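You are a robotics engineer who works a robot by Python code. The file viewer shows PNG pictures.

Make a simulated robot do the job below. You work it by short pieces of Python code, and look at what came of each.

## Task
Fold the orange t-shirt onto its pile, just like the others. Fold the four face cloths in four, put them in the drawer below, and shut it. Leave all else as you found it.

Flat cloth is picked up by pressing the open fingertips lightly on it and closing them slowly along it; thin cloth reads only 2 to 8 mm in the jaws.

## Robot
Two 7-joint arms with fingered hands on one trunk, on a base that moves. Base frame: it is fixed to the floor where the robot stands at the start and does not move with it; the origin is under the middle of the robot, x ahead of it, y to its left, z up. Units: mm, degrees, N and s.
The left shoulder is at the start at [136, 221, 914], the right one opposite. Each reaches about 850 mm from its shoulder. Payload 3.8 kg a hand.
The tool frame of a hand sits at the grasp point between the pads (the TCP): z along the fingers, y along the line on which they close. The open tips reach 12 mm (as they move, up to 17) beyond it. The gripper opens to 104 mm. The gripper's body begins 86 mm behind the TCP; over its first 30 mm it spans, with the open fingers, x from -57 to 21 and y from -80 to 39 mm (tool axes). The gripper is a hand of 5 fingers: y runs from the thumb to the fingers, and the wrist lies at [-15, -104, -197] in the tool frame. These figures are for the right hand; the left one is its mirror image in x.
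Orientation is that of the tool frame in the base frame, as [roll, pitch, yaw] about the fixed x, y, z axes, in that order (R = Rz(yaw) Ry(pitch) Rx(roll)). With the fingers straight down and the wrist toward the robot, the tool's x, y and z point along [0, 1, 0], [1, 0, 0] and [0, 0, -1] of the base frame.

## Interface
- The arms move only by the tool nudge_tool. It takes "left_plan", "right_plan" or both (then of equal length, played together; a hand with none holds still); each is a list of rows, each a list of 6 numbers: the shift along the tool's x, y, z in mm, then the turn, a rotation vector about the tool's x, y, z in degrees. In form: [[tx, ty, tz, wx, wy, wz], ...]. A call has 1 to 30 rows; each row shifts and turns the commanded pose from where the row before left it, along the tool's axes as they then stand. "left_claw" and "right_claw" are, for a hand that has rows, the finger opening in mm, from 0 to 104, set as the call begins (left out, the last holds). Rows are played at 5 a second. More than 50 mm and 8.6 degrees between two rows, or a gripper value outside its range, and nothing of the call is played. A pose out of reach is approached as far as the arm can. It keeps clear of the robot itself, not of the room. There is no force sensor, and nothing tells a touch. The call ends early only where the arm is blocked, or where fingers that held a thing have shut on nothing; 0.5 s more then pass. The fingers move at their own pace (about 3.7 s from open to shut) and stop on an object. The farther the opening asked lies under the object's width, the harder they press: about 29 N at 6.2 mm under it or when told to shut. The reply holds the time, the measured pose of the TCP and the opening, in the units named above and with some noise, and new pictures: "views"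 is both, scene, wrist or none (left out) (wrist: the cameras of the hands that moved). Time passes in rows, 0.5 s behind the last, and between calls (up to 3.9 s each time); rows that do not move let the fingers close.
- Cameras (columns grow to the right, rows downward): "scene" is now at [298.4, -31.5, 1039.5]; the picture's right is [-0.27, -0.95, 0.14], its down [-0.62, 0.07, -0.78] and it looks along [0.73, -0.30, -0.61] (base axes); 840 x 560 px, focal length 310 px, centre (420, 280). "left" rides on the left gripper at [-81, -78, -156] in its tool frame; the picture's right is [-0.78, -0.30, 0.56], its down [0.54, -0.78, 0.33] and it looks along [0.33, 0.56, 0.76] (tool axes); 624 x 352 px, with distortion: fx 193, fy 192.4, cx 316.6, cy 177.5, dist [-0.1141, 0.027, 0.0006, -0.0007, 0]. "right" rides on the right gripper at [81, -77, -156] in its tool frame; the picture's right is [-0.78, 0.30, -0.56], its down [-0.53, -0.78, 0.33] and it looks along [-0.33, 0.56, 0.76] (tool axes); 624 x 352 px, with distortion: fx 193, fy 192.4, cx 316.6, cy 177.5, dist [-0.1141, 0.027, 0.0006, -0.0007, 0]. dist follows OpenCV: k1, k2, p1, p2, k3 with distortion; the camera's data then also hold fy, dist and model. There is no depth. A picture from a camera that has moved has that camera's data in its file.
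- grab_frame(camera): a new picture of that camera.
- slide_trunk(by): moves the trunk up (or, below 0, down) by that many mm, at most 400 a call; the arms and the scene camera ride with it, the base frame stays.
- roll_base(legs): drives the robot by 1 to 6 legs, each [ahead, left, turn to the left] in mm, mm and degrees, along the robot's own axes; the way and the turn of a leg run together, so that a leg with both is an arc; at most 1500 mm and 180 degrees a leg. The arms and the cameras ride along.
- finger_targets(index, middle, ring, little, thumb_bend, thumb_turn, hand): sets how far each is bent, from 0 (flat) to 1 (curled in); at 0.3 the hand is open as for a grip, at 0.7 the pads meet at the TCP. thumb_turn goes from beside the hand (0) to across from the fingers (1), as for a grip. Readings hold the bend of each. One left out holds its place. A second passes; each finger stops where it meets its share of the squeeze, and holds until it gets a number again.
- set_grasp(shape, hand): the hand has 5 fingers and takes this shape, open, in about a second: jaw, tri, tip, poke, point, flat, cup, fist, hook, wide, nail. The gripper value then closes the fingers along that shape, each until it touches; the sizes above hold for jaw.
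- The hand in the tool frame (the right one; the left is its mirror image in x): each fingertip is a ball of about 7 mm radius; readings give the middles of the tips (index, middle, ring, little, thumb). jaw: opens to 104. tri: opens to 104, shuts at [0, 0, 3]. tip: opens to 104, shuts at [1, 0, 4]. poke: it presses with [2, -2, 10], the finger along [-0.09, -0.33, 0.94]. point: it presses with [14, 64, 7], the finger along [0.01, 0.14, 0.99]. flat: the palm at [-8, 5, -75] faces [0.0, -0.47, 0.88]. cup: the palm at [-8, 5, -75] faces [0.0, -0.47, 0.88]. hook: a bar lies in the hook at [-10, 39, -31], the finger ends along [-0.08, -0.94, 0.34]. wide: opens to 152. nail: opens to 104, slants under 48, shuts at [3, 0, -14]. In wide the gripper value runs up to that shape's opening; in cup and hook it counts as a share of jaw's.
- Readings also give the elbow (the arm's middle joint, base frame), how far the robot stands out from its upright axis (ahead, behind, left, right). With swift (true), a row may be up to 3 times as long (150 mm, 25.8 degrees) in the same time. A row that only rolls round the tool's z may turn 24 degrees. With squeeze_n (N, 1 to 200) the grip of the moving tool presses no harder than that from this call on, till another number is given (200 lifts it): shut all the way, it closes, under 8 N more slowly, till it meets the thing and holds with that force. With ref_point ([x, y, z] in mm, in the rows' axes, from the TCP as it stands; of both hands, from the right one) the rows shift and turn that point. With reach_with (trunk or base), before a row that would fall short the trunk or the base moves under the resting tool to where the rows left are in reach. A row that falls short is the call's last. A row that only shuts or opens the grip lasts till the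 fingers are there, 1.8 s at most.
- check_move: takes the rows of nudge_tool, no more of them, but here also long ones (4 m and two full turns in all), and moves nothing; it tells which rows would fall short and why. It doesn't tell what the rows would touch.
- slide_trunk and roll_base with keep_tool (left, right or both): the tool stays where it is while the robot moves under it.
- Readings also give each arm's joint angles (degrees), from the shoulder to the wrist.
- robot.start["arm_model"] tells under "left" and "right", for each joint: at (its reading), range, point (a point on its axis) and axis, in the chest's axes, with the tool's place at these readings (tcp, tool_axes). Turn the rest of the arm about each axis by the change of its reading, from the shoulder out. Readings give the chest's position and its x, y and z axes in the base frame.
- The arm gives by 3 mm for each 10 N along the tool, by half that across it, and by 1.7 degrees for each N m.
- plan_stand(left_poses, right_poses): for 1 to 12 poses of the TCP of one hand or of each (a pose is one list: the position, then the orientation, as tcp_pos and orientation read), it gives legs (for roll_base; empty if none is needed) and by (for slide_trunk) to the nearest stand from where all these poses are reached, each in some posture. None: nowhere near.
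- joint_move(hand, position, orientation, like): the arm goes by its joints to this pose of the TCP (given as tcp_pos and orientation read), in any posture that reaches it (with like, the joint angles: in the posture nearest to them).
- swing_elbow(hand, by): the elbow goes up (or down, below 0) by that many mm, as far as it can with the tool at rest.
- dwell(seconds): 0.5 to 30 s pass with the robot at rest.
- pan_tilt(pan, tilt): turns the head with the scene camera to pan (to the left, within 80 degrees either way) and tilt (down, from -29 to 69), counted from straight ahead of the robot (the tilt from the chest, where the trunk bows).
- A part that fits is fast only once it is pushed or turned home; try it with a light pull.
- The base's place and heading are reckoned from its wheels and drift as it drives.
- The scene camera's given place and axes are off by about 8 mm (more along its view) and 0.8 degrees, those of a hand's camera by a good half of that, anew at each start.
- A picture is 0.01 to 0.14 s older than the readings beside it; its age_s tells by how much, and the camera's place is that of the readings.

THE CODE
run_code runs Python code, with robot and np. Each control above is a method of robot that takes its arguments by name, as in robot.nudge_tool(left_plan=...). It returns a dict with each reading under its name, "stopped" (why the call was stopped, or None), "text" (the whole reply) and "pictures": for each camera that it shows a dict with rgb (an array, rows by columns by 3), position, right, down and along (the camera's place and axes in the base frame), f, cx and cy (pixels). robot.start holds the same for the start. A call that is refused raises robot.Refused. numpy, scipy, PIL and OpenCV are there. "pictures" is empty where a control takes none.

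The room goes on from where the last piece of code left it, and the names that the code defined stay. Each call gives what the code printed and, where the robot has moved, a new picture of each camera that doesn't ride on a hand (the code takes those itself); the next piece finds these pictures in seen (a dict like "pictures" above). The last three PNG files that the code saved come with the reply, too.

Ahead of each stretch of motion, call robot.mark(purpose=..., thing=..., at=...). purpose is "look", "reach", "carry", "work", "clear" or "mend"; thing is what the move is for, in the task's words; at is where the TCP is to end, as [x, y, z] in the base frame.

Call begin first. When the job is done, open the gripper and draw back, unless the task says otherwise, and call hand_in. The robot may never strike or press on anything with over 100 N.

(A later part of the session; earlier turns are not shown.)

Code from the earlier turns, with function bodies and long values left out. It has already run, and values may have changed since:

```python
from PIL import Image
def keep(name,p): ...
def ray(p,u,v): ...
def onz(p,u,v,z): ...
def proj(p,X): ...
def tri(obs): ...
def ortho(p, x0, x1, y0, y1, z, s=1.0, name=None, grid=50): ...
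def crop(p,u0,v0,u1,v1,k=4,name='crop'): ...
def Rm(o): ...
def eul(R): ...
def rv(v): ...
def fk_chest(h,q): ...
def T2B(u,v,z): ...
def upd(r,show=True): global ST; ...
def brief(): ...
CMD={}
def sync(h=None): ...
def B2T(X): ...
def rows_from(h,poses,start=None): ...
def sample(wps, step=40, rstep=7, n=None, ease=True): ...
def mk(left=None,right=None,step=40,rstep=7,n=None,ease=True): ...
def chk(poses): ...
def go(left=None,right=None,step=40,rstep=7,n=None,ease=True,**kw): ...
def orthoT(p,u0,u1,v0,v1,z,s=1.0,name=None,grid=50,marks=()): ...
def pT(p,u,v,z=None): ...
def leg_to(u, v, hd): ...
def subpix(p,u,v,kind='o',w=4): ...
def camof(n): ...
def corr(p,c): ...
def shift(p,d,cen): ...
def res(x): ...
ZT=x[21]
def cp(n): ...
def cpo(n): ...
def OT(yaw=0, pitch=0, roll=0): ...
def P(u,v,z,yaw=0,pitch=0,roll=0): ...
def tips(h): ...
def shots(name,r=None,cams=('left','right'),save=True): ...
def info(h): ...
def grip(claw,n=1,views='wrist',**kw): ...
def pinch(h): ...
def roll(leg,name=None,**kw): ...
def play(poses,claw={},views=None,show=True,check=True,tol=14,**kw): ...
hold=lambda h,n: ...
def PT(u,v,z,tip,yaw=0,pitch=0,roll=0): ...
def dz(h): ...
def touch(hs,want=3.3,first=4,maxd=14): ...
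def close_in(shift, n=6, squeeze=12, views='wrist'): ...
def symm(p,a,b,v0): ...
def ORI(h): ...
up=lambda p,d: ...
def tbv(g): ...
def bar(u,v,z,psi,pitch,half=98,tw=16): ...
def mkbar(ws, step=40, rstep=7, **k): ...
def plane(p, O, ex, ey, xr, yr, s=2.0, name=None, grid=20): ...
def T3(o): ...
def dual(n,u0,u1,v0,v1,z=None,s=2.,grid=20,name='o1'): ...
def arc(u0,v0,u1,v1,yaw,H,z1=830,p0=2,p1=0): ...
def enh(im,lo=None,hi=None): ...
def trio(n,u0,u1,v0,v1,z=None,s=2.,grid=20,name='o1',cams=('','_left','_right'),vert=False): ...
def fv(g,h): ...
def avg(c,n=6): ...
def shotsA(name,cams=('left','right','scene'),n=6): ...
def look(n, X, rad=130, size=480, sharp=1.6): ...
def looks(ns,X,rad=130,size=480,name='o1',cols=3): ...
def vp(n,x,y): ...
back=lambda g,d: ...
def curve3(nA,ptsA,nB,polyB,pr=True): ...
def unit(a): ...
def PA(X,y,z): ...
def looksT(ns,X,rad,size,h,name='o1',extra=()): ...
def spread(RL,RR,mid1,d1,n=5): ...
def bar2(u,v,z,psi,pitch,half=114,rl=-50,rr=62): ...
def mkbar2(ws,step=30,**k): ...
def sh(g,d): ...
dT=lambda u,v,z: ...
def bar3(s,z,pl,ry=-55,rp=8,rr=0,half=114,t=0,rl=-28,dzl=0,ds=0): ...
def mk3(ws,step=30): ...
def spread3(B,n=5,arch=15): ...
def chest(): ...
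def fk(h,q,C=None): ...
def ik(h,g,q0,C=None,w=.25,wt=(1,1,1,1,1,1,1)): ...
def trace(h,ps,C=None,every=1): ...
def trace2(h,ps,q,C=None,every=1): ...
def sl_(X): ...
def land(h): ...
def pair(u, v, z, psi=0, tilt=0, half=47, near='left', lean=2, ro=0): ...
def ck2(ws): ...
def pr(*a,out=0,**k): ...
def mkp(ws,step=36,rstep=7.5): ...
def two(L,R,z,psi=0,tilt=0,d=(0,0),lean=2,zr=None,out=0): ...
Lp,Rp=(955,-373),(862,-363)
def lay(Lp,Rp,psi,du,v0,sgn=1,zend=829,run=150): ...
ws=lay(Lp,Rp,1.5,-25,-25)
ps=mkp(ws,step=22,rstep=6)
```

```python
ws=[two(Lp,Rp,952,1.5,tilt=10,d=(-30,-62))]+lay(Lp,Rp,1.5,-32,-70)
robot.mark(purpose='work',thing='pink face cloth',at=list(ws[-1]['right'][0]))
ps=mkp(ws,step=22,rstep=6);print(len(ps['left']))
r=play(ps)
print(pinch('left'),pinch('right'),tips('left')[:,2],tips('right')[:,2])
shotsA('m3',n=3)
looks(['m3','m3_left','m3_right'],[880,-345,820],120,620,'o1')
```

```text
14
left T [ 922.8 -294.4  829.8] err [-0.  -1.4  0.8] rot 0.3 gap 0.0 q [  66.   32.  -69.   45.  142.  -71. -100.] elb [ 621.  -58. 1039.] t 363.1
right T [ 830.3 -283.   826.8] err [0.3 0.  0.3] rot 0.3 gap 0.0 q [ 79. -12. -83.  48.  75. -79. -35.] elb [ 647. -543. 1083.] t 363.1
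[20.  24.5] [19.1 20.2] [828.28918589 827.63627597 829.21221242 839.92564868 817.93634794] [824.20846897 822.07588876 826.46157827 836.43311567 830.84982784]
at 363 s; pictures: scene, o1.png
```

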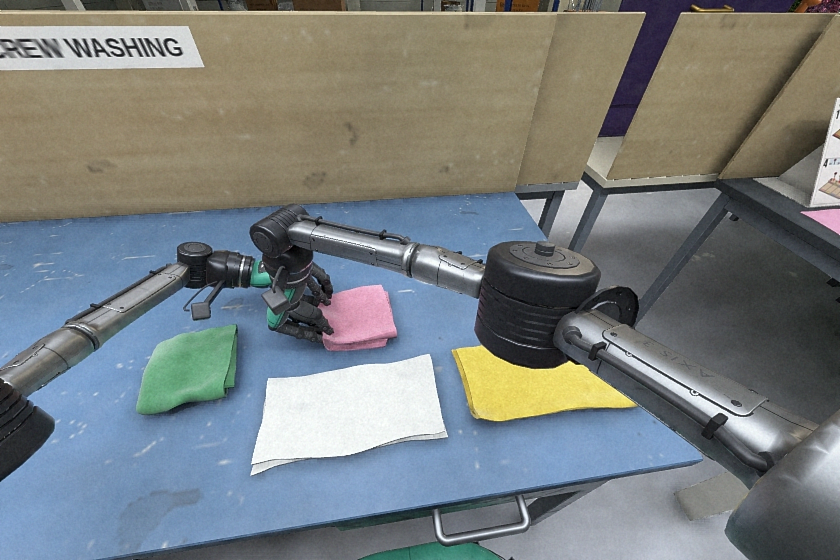

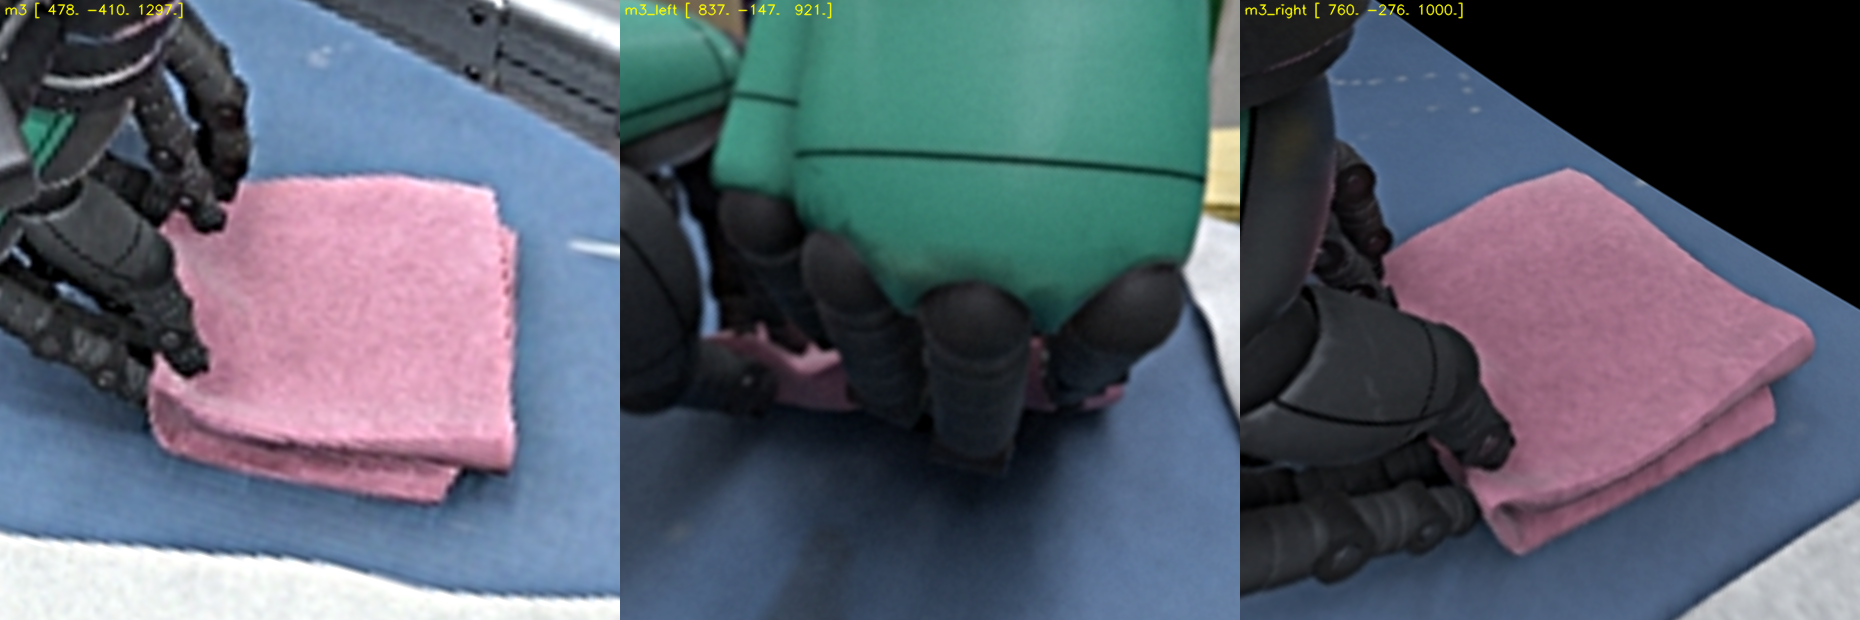

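```python
def release_then(nxt,sgn=1,gap=36,step=36,lift=(0,14,42)):
    cur={h:CMD[h] for h in('left','right')};ps={}
    for h in cur: ps[h]=[(cur[h][0]+dT(0,7*sgn,6)*min(1,(i+1)/4),cur[h][1]) for i in range(5)]
    for h in cur: CMD[h]=ps[h][-1]
    first={h:(CMD[h][0]+dT(lift[0],lift[1]*sgn,lift[2]),CMD[h][1]) for h in cur}
    more=mkp([first]+nxt,step=step);CMD.update(cur)
    return {h:ps[h]+more[h] for h in cur}
Lw,Rw=(754,-349),(658,-338)
robot.mark(purpose='clear',thing='pink face cloth',at=list(T2B(830,-262,875)))
ps=release_then([two(Lw,Rw,905,0,tilt=12,d=(70,25),out=6),two(Lw,Rw,880,0,out=14)])
print(len(ps['left']));trace('left',ps['left'],every=5);trace('right',ps['right'],every=5)
r=play(ps,claw={'left':44,'right':44})
shotsA('m4',n=3)
ims=[orthoT(cp(n),600,820,-520,-160,ZT+2,1.75,None) for n in('m4','m4_left','m4_right')]
Image.fromarray(np.hstack(ims)).save('o1.png')
looks(['m4','m4_left','m4_right'],[880,-350,820],120,620,'o2')
```

```text
14
1 [ 923. -291.  830.] [  66.   32.  -69.   45.  141.  -72. -100.] 0.0 elb [ 621.  -56. 1039.]
6 [ 924. -279.  852.] [ 68.  35. -69.  48. 141. -72. -98.] 0.0 elb [ 618.  -43. 1048.]
11 [ 818. -320.  905.] [ 77.  54. -79.  97. 120. -55. -61.] 0.0 elb [ 578.   32. 1103.]
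14 [ 754. -335.  880.] [ 81.  56. -87. 112. 102. -52. -41.] 0.0 elb [ 574.   38. 1114.]
1 [ 830. -281.  828.] [ 79. -12. -83.  48.  75. -79. -34.] 0.0 elb [ 647. -542. 1083.]
6 [ 831. -269.  850.] [ 82. -14. -82.  45.  76. -80. -34.] 0.0 elb [ 646. -529. 1095.]
11 [ 721. -322.  902.] [ 73.  20. -74. 104.  76. -74. -13.] 0.0 elb [ 638. -704. 1056.]
14 [ 658. -352.  878.] [ 62.  36. -73. 123.  71. -62. -12.] 0.0 elb [ 586. -778. 1025.]
left T [ 753.8 -335.   880.5] err [-0.2  0.   0.5] rot 0.3 gap 44.2 q [ 83.  56. -89. 113. 103. -51. -41.] elb [ 575.   39. 1118.] t 366.4
right T [ 657.7 -352.9  877.8] err [-0.2 -0.9  0.3] rot 0.3 gap 42.4 q [ 70.  38. -81. 123.  74. -56. -10.] elb [ 598. -785. 1054.] t 366.4
at 366 s; pictures: scene, o1.png, o2.png
```

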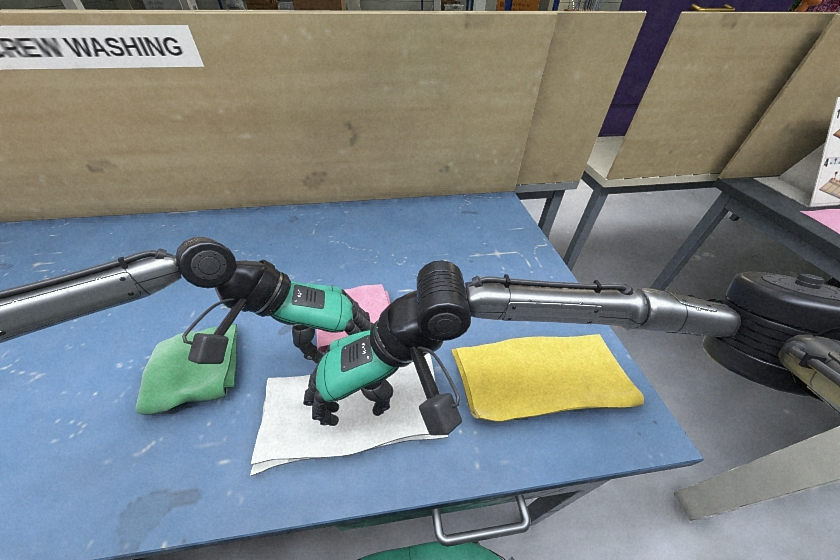

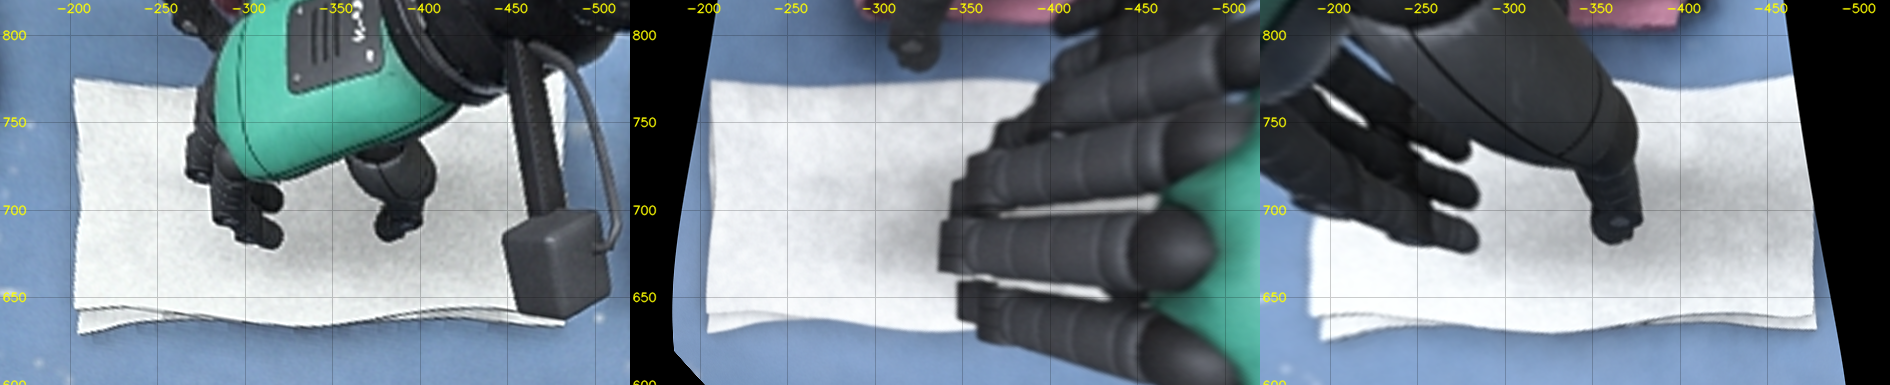

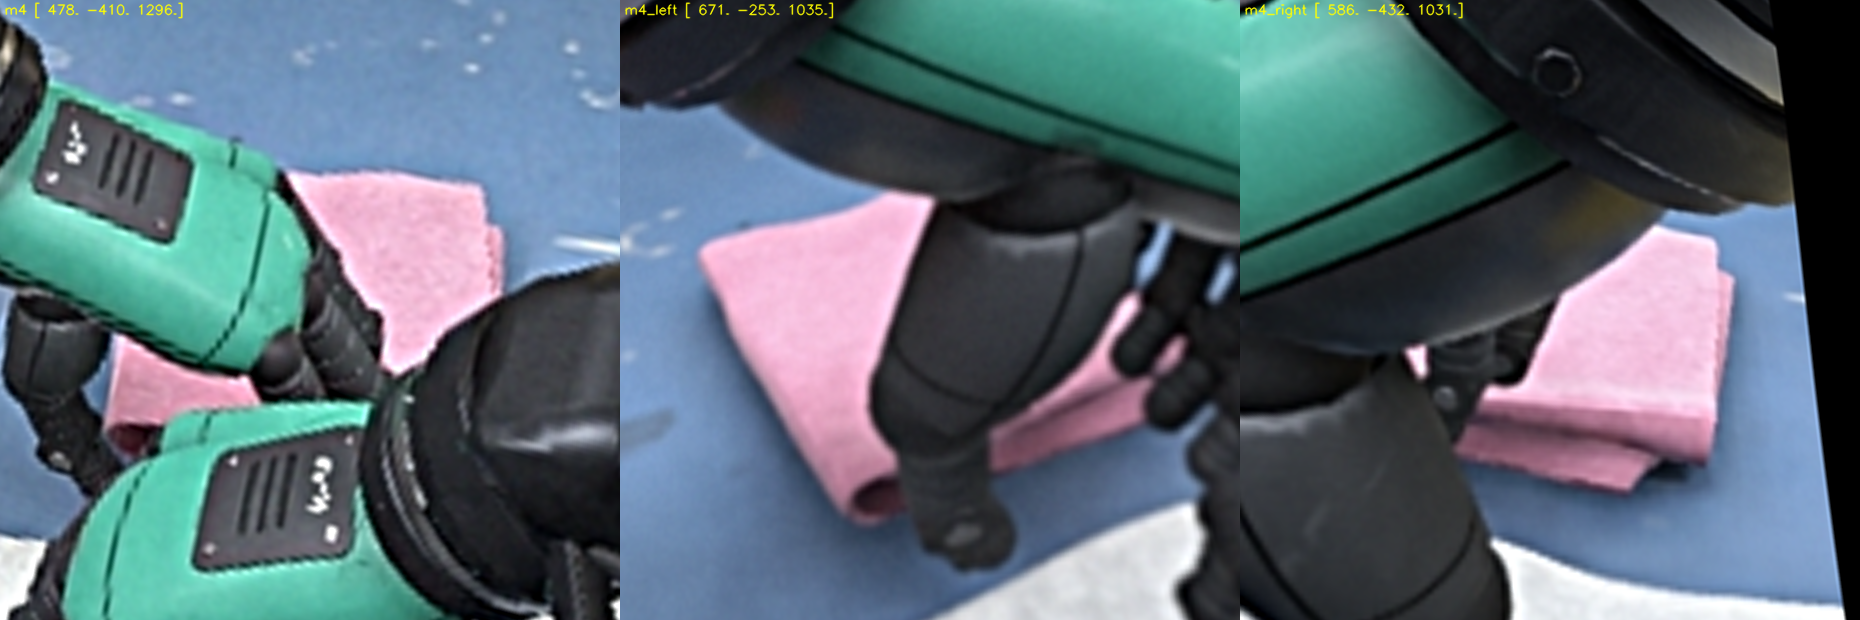

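```python
Lw,Rw=(748,-349),(654,-338.5)
robot.mark(purpose='reach',thing='white face cloth',at=list(T2B(*Rw,813)))
r=play(mkp([two(Lw,Rw,842,0,out=2),two(Lw,Rw,816.5,0,zr=815)],step=22),show=False)
info('left');info('right')
touch(['left','right'],want=3.2)
r=grip({'left':0,'right':0},squeeze_n=14)
for h in('left','right'): info(h);print(pinch(h))
shotsA('m5',n=2)
looks(['m5','m5_left','m5_right'],[703,-343,820],150,620,'o1')
```

```text
left cmd [ 748.  -349.   816.5] err [ 0.5 -0.4  3.5] rot [ 0.   0.4 -0.2] gap 44.7 tipz [  4.9   4.4   0.1 -12.5   3.1] tipy [ 29.   29.9  29.8  31.7 -31.4] abs z [816.1 816.7 821.1 833.9 815.8]
right cmd [ 654.  -338.5  815. ] err [0.1 0.2 4.9] rot [-0.  -0.4 -0.2] gap 43.1 tipz [  3.5   2.7  -1.3 -11.4   2.8] tipy [ 29.1  29.3  30.2  31.7 -30.8] abs z [817.4 818.3 822.4 832.7 816. ]
left cmd [ 748.  -349.   816.5] err [ 0.5 -0.4  3.5] rot [ 0.   0.4 -0.2] gap 44.7 tipz [  4.9   4.4   0.1 -12.5   3.1] tipy [ 29.   29.9  29.8  31.7 -31.4] abs z [816.1 816.7 821.1 833.9 815.8]
right cmd [ 654.  -338.5  815. ] err [0.1 0.2 4.9] rot [-0.  -0.4 -0.2] gap 43.1 tipz [  3.5   2.7  -1.3 -11.4   2.8] tipy [ 29.1  29.3  30.2  31.7 -30.8] abs z [817.4 818.3 822.4 832.7 816. ]
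left cmd [ 748.  -349.   816.5] err [ 0.3 -2.   4.2] rot [-0.2  0.4 -0.2] gap 0.0 tipz [  3.8   4.2   1.  -12.5   2.8] tipy [  4.1   4.5   0.8   1.5 -16. ] abs z [817.  816.8 819.9 833.5 817.3]
[21.2 23.4]
right cmd [ 654.  -338.5  815. ] err [0.6 0.6 5.1] rot [-0.2 -0.6 -0.4] gap 1.0 tipz [  3.9   4.4   1.  -11.9   2.3] tipy [  2.    4.    2.3   1.2 -16.6] abs z [816.2 816.  819.5 832.5 817.2]
[19.9 23.2]
at 370 s; pictures: scene, o1.png
```

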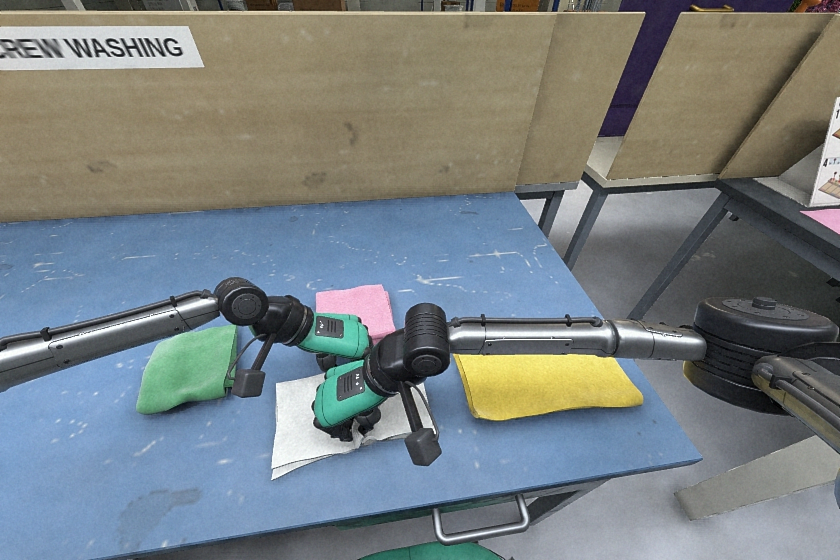

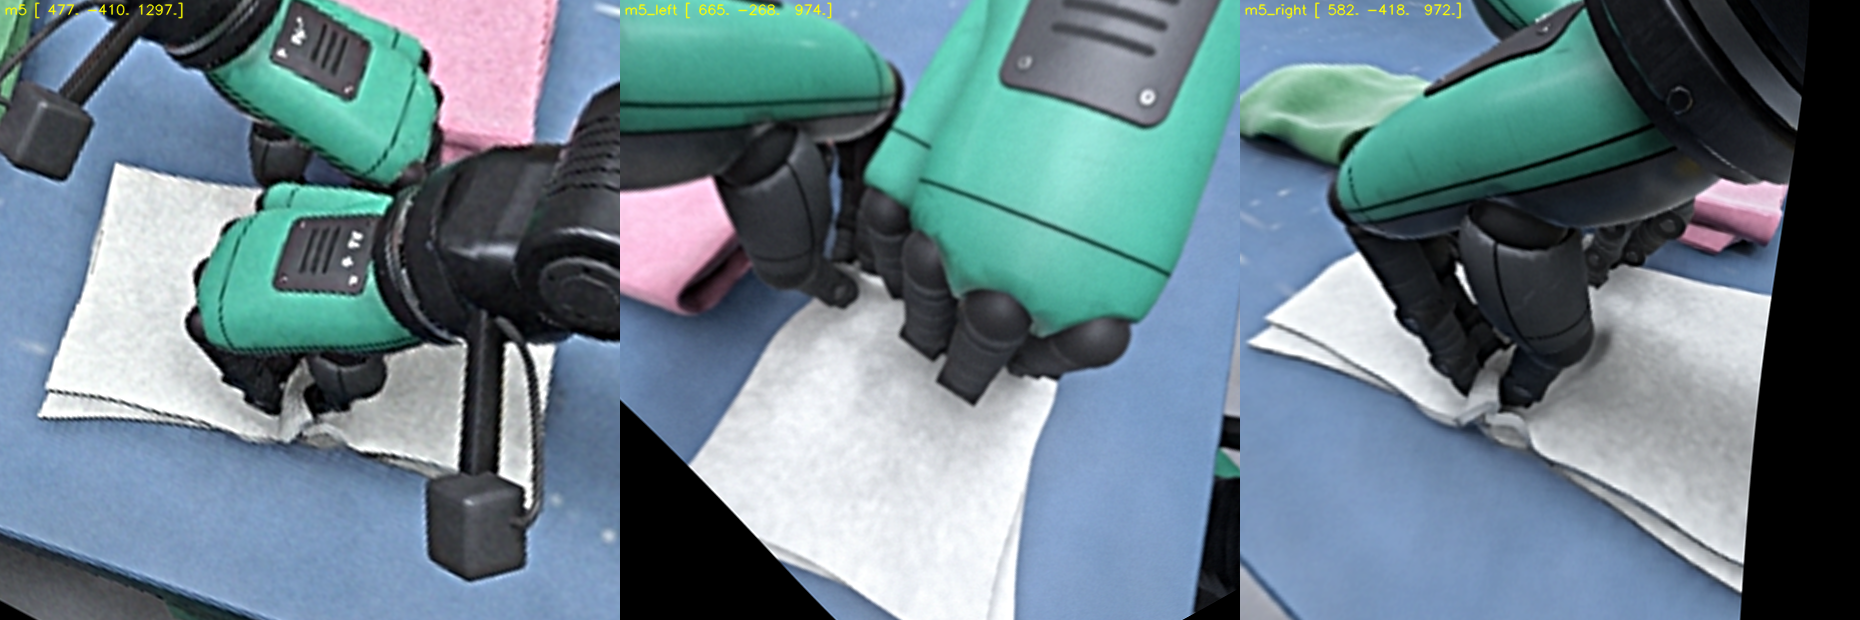

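```python
ws=[two(Lw,Rw,850,0),two(Lw,Rw,925,0,d=(0,-8)),two(Lw,Rw,953,0,tilt=8,d=(0,-62))]
robot.mark(purpose='work',thing='white face cloth',at=list(lay(Lw,Rw,0,-4,-75)[-1]['right'][0]))
r=play(mkp(ws,step=28),show=False)
print(pinch('left'),pinch('right'))
shotsA('m6',n=1)
looks(['m6','m6_left','m6_right'],[700,-405,885],120,620,'o2')
if min(pinch('left').max(),pinch('right').max())>18:
    r=play(mkp(lay(Lw,Rw,0,-4,-75),step=22,rstep=6))
    print(pinch('left'),pinch('right'),tips('left')[:,2],tips('right')[:,2])
    shotsA('m7',n=3)
    looks(['m7','m7_left','m7_right'],[700,-335,820],120,620,'o1')
```

```text
[17.6 21.4] [19.3 21.9]
left T [ 743.9 -274.2  831.9] err [-0.  -0.3  2.9] rot 0.0 gap 0.0 q [ 46.  66. -65. 100. 144. -52. -98.] elb [ 492.   71. 1062.] t 376.3
right T [ 649.5 -264.6  827.4] err [-0.4 -1.1  0.9] rot 0.2 gap 0.0 q [ 79.  -2. -94.  92.  72. -79.   3.] elb [ 654. -592. 1074.] t 376.3
[17.5 22.4] [19.4 20.9] [829.68399793 829.76889137 831.47588732 843.2954801  822.38210047] [823.14390065 822.34881181 826.37986276 837.27970734 831.56604769]
at 376 s; pictures: scene, o2.png, o1.png
```

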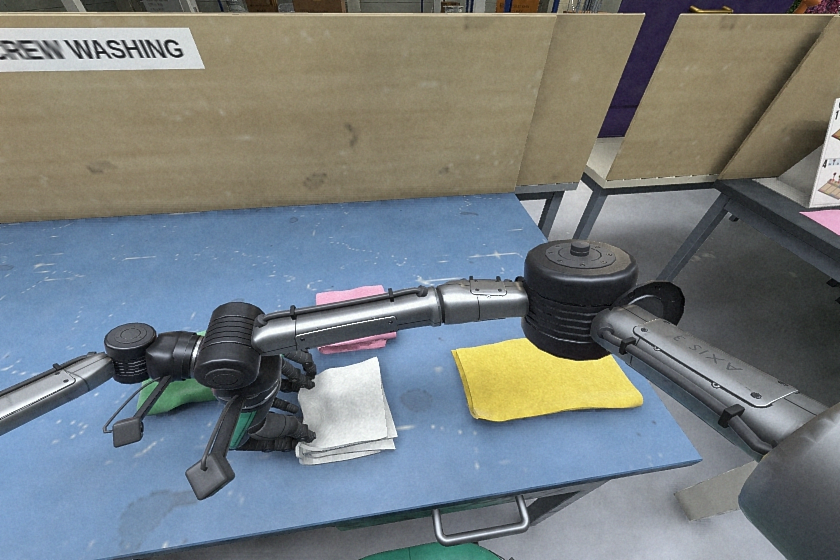

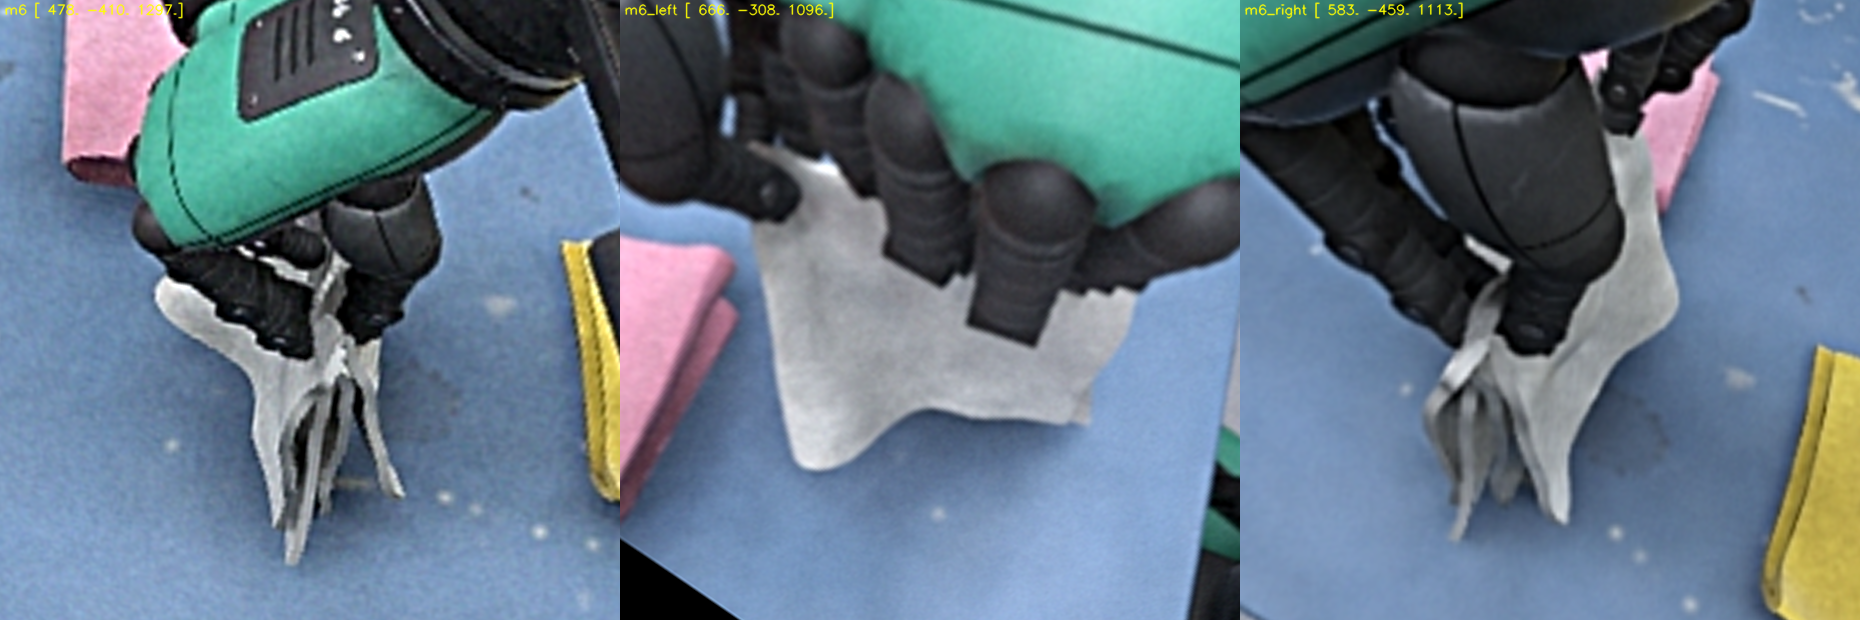

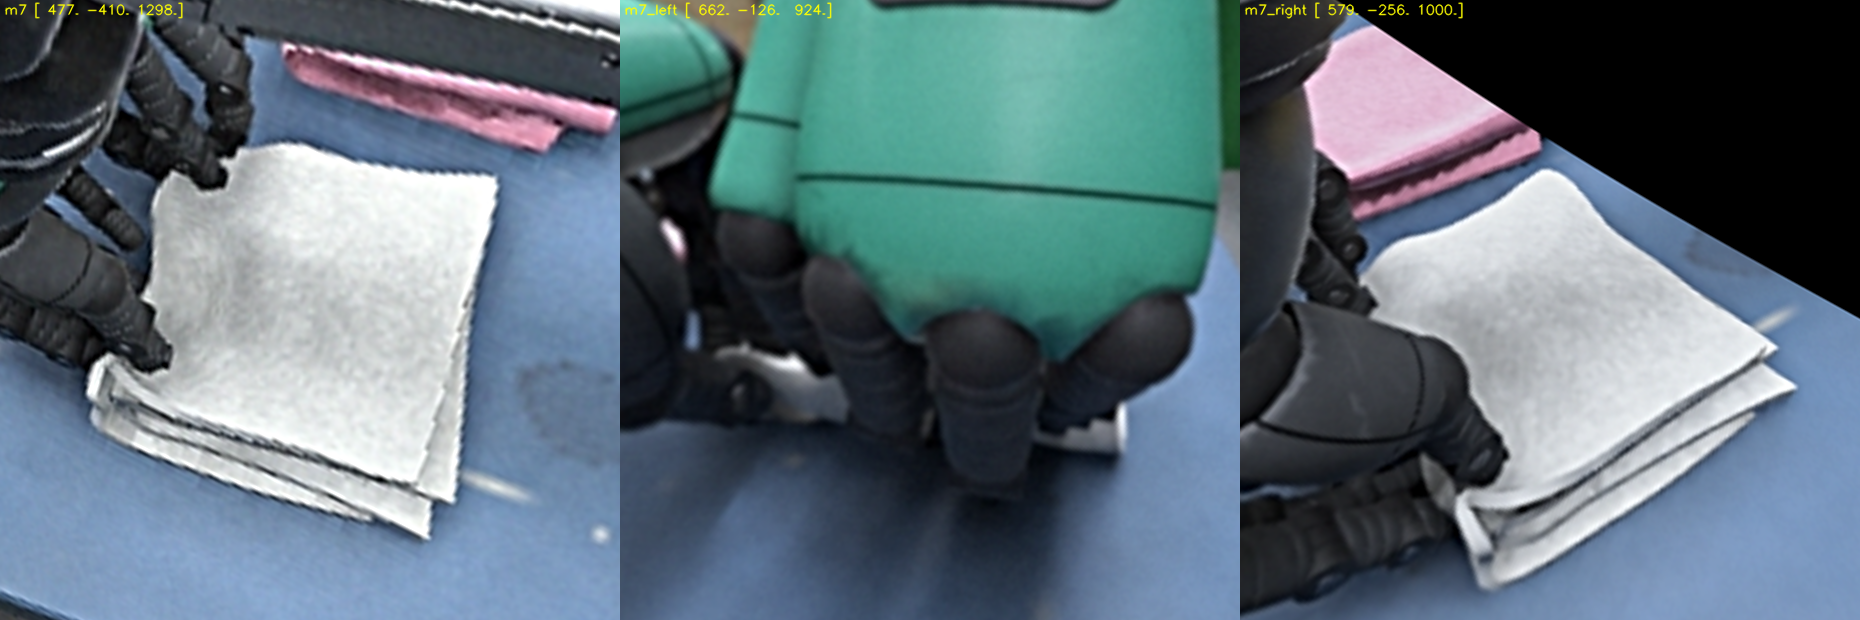

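```python
Ly,Ry=(760,-679),(666,-669)
robot.mark(purpose='clear',thing='white face cloth',at=list(T2B(650,-245,875)))
ps=release_then([two(Ly,Ry,910,-1,tilt=14,d=(-8,290),out=6),two(Ly,Ry,880,-1,out=14)],step=46)
print(len(ps['left']));trace('left',ps['left'],every=5);trace('right',ps['right'],every=5)
r=play(ps,claw={'left':44,'right':44})
shotsA('m8',n=3)
ims=[orthoT(cp(n),600,820,-850,-490,ZT+2,1.75,None) for n in('m8','m8_left','m8_right')]
Image.fromarray(np.hstack(ims)).save('o1.png')
looks(['m8','m8_right'],[760,-330,820],150,760,'o2',cols=2)
```

```text
20
1 [ 744. -272.  830.] [ 46.  66. -65.  99. 144. -52. -98.] 0.0 elb [ 491.   71. 1061.]
6 [ 744. -259.  854.] [ 47.  69. -64. 102. 146. -54. -97.] 0.0 elb [ 484.   79. 1075.]
11 [ 752. -383.  910.] [ 70.  54. -75. 112. 110. -48. -48.] 0.0 elb [ 569.   32. 1083.]
16 [ 758. -551.  903.] [ 80.  20. -85.  95.  90. -49. -22.] 0.0 elb [ 661. -114. 1088.]
20 [ 760. -665.  880.] [ 82.  -5. -88.  68.  88. -51. -21.] 0.0 elb [ 664. -246. 1093.]
1 [ 650. -262.  828.] [ 79.  -2. -94.  91.  72. -79.   3.] 0.0 elb [ 653. -590. 1074.]
6 [ 650. -248.  851.] [ 81.  -5. -91.  89.  73. -81.   3.] 0.0 elb [ 654. -577. 1084.]
11 [ 658. -385.  907.] [ 78.  34. -80. 123.  78. -73.  -3.] 0.0 elb [ 619. -769. 1086.]
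16 [ 664. -565.  901.] [ 69.  76. -73. 132. 100. -60. -42.] 0.0 elb [ 460. -903. 1128.]
20 [ 666. -683.  878.] [ 65.  92. -76. 121. 122. -60. -77.] 0.0 elb [ 388. -918. 1163.]
left T [ 759.7 -665.4  880.3] err [-0.3 -0.5  0.3] rot 0.3 gap 44.2 q [ 83.  -6. -89.  68.  89. -50. -21.] elb [ 665. -245. 1096.] t 380.9
right T [ 666.  -684.2  877.7] err [ 0.1 -1.2  0.2] rot 0.3 gap 42.8 q [ 58.  93. -69. 121. 123. -60. -78.] elb [ 387. -917. 1165.] t 380.9
at 381 s; pictures: scene, o1.png, o2.png
```

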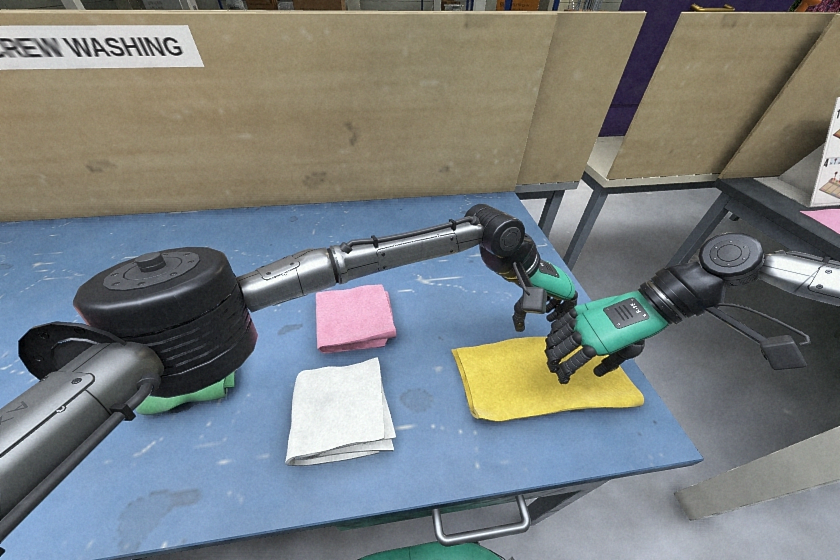

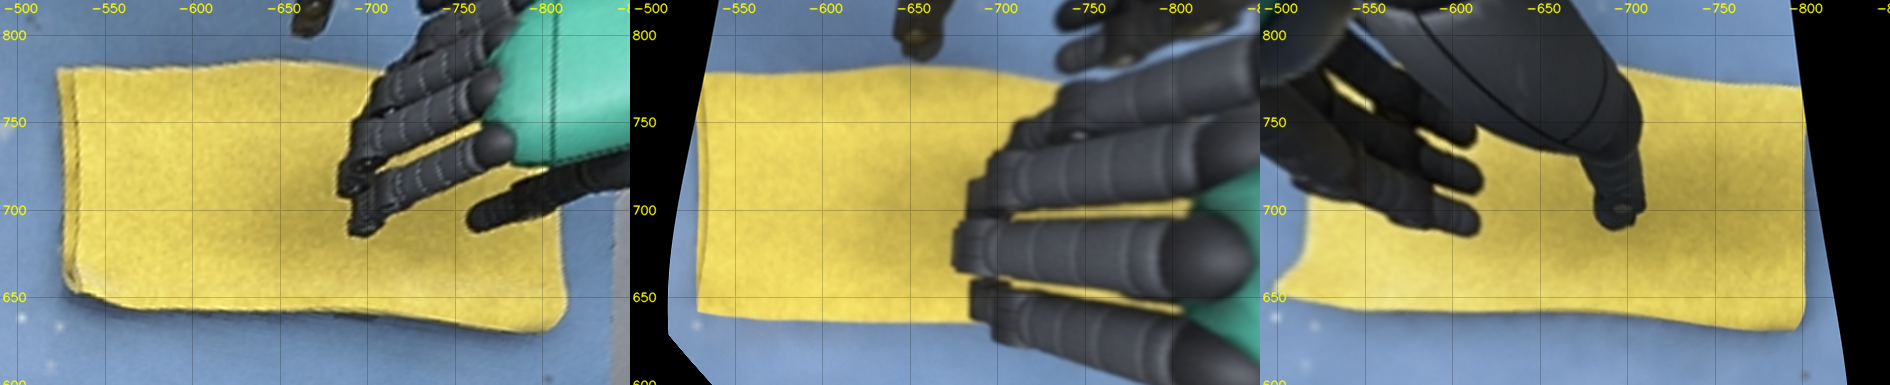

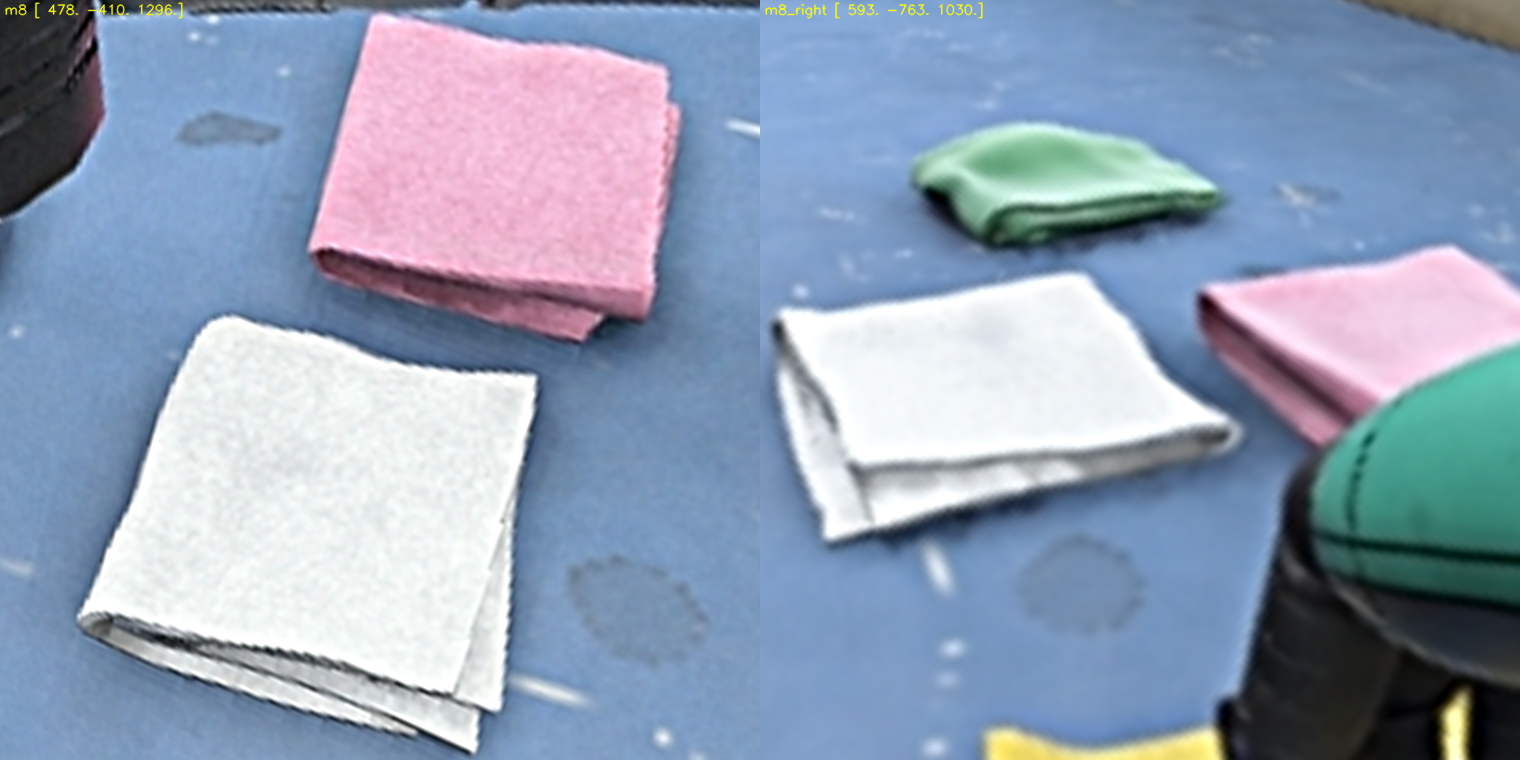

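```python
Ly,Ry=(758,-676),(659,-666)
robot.mark(purpose='reach',thing='yellow face cloth',at=list(T2B(*Ry,815)))
r=play(mkp([two(Ly,Ry,842,-1,out=2),two(Ly,Ry,816.5,-1,zr=816)],step=22),show=False)
touch(['left','right'],want=3.2)
r=grip({'left':0,'right':0},squeeze_n=14)
for h in('left','right'): info(h);print(pinch(h))
shotsA('m9',n=1)
looks(['m9','m9_left','m9_right'],[708,-670,820],150,620,'o2')
if min(pinch('left').max(),pinch('right').max())>19:
    ws=[two(Ly,Ry,850,-1),two(Ly,Ry,925,-1,d=(0,-8)),two(Ly,Ry,958,-1,tilt=14,d=(0,-45)),two(Ly,Ry,952,-1,tilt=34,d=(0,-60))]
    robot.mark(purpose='work',thing='yellow face cloth',at=list(T2B(659,-560,828)))
    ps=mkp(ws,step=28,rstep=6.5);trace('right',ps['right'],every=4)
    r=play(ps)
    print(pinch('left'),pinch('right'))
    shotsA('m10',n=1)
    looks(['m10','m10_left','m10_right'],[708,-735,885],120,620,'o1')
```

```text
left cmd [ 758.  -676.   816.5] err [-0.7 -0.4  3.7] rot [-0.   0.1  0.2] gap 44.5 tipz [  3.5   4.1   0.2 -12.4   3.3] tipy [ 29.2  28.9  29.   31.1 -30.1] abs z [817.7 817.1 821.1 833.8 815.9]
right cmd [ 659. -666.  816.] err [ 0.  -0.4  2.9] rot [-0.2 -0.1  0.1] gap 43.3 tipz [  4.2   3.5   0.2 -12.    3.2] tipy [ 29.2  28.9  29.1  31.8 -30.4] abs z [815.8 816.5 819.9 832.2 814.5]
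left cmd [ 758.  -676.   816.5] err [-1.3 -1.4  4.1] rot [-0.3  0.1  0.2] gap 0.0 tipz [  4.6   5.9  -0.1 -11.6   3.8] tipy [  7.2   4.7  -0.2   1.8 -13.2] abs z [816.3 814.9 820.7 832.3 816.3]
[21.8 21.1]
right cmd [ 659. -666.  816.] err [0.7 0.2 3.2] rot [-0.2 -0.2 -0. ] gap 1.5 tipz [  3.1   3.9   1.3 -12.1   4.8] tipy [  5.9   3.9   1.1   0.6 -17.9] abs z [816.3 815.5 818.  831.5 813.7]
[24.7 24.2]
1 [ 659. -666.  827.] [ 54.  89. -72. 120. 117. -53. -78.] 0.0 elb [ 401. -915. 1148.]
5 [ 659. -676.  926.] [ 61.  95. -64. 125. 123. -64. -71.] 0.0 elb [ 376. -917. 1177.]
9 [ 659. -723.  954.] [ 65.  91. -56. 130. 102. -83. -51.] 0.0 elb [ 397. -916. 1168.]
11 [ 659. -726.  950.] [ 66.  86. -57. 131.  93. -89. -45.] 0.0 elb [ 416. -914. 1156.]
left T [ 757.2 -736.3  951.9] err [-0.8 -0.4 -0.1] rot 0.5 gap 0.0 q [ 76.  -2. -83.  71. 110. -25. -46.] elb [ 658. -229. 1062.] t 387.9
right T [ 660.  -726.8  949.6] err [ 1.  -0.7  0.1] rot 0.3 gap 0.0 q [ 64.  86. -55. 132.  94. -89. -46.] elb [ 416. -915. 1156.] t 387.9
[19.7 20.9] [18.  23.2]
at 388 s; pictures: scene, o2.png, o1.png
```

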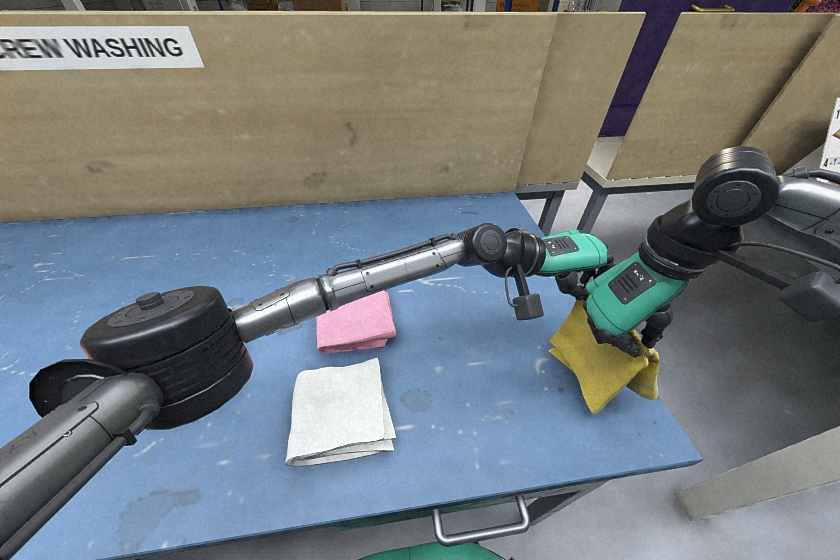

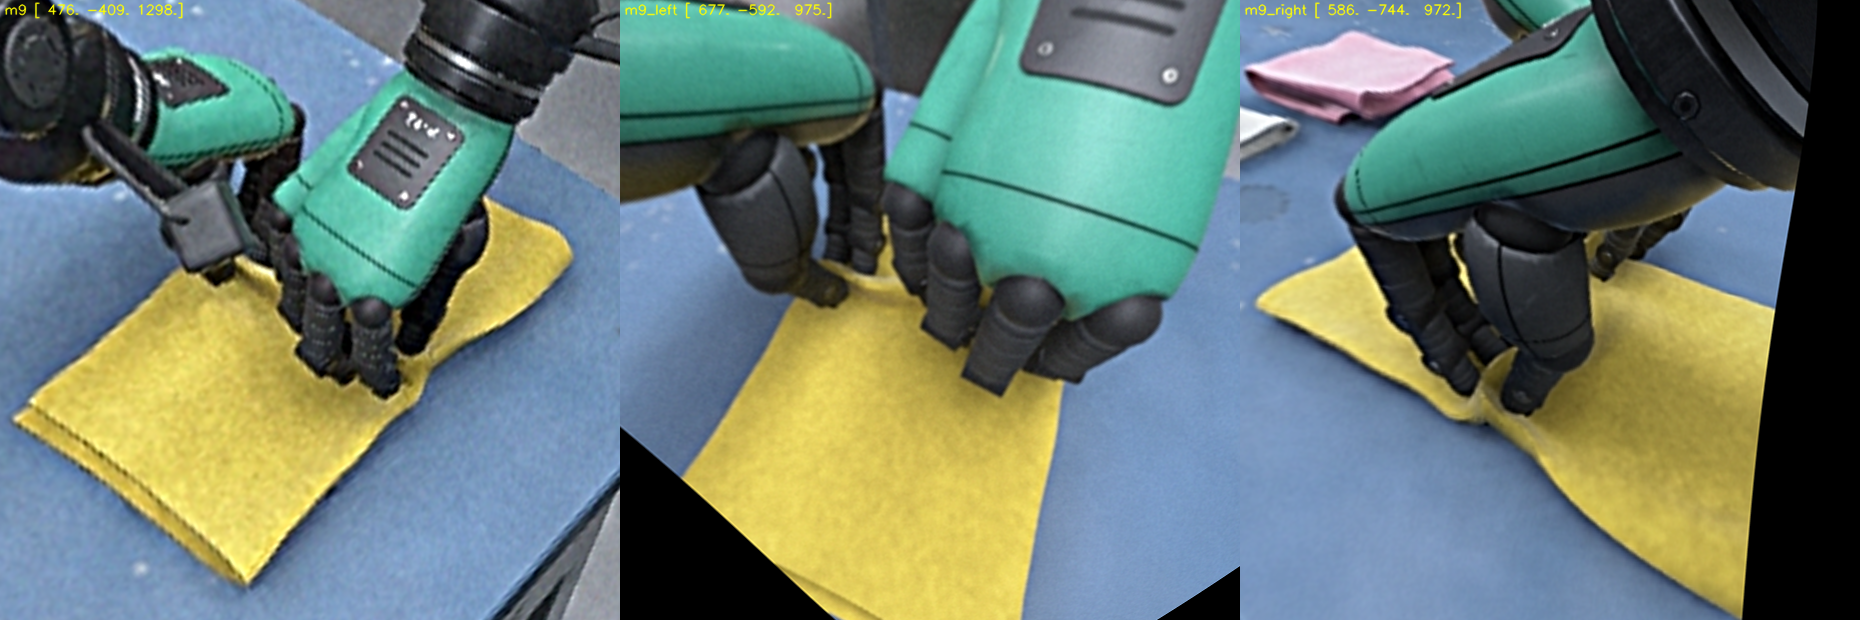

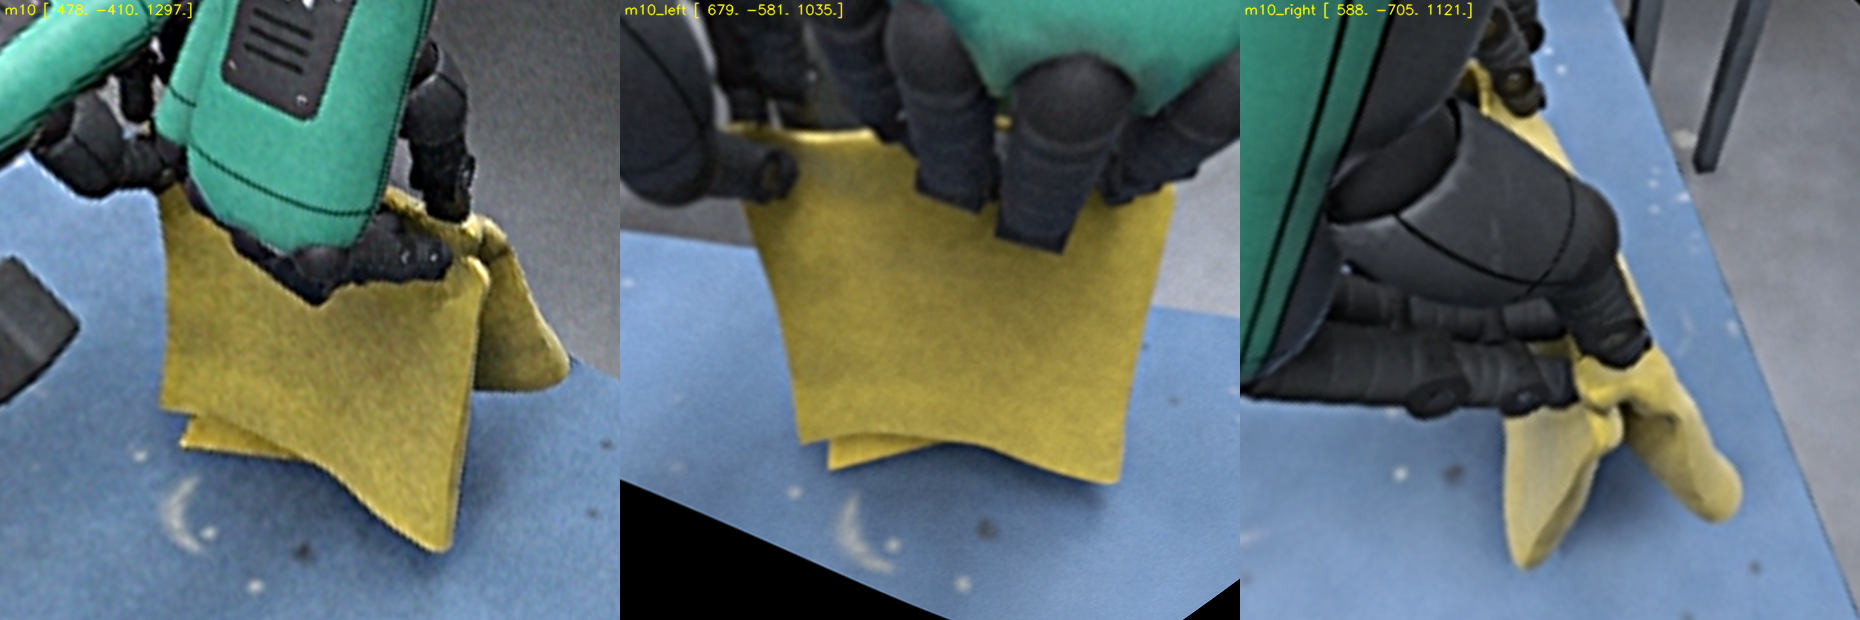

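```python
W=[(22,937,35),(70,921,35),(125,882,33),(165,844,30),(180,829,30)]
ws=[two(Ly,Ry,z,-1,tilt=t,d=(0,-60+s)) for s,z,t in W]
robot.mark(purpose='work',thing='yellow face cloth',at=list(ws[-1]['right'][0]))
r=play(mkp(ws,step=22,rstep=6))
print(pinch('left'),pinch('right'),tips('left')[:,2],tips('right')[:,2])
shotsA('m11',n=3)
looks(['m11','m11_left','m11_right'],[708,-615,820],120,620,'o1')
```

```text
left T [ 757.6 -556.6  829.9] err [-0.3 -0.6  0.9] rot 0.3 gap 0.0 q [ 58.  26. -78.  89. 115. -30. -66.] elb [607. -85. 996.] t 390.9
right T [ 658.9 -546.4  827. ] err [-0.  -0.4  0.5] rot 0.3 gap 0.0 q [ 58.  53. -72. 128.  66. -85. -20.] elb [ 533. -844. 1046.] t 390.9
[18.2 19.3] [18.4 22.8] [829.33837776 826.58208983 829.87765571 840.66687149 821.17057821] [822.76697084 822.03105217 826.40650651 837.52887982 830.57353523]
at 391 s; pictures: scene, o1.png
```

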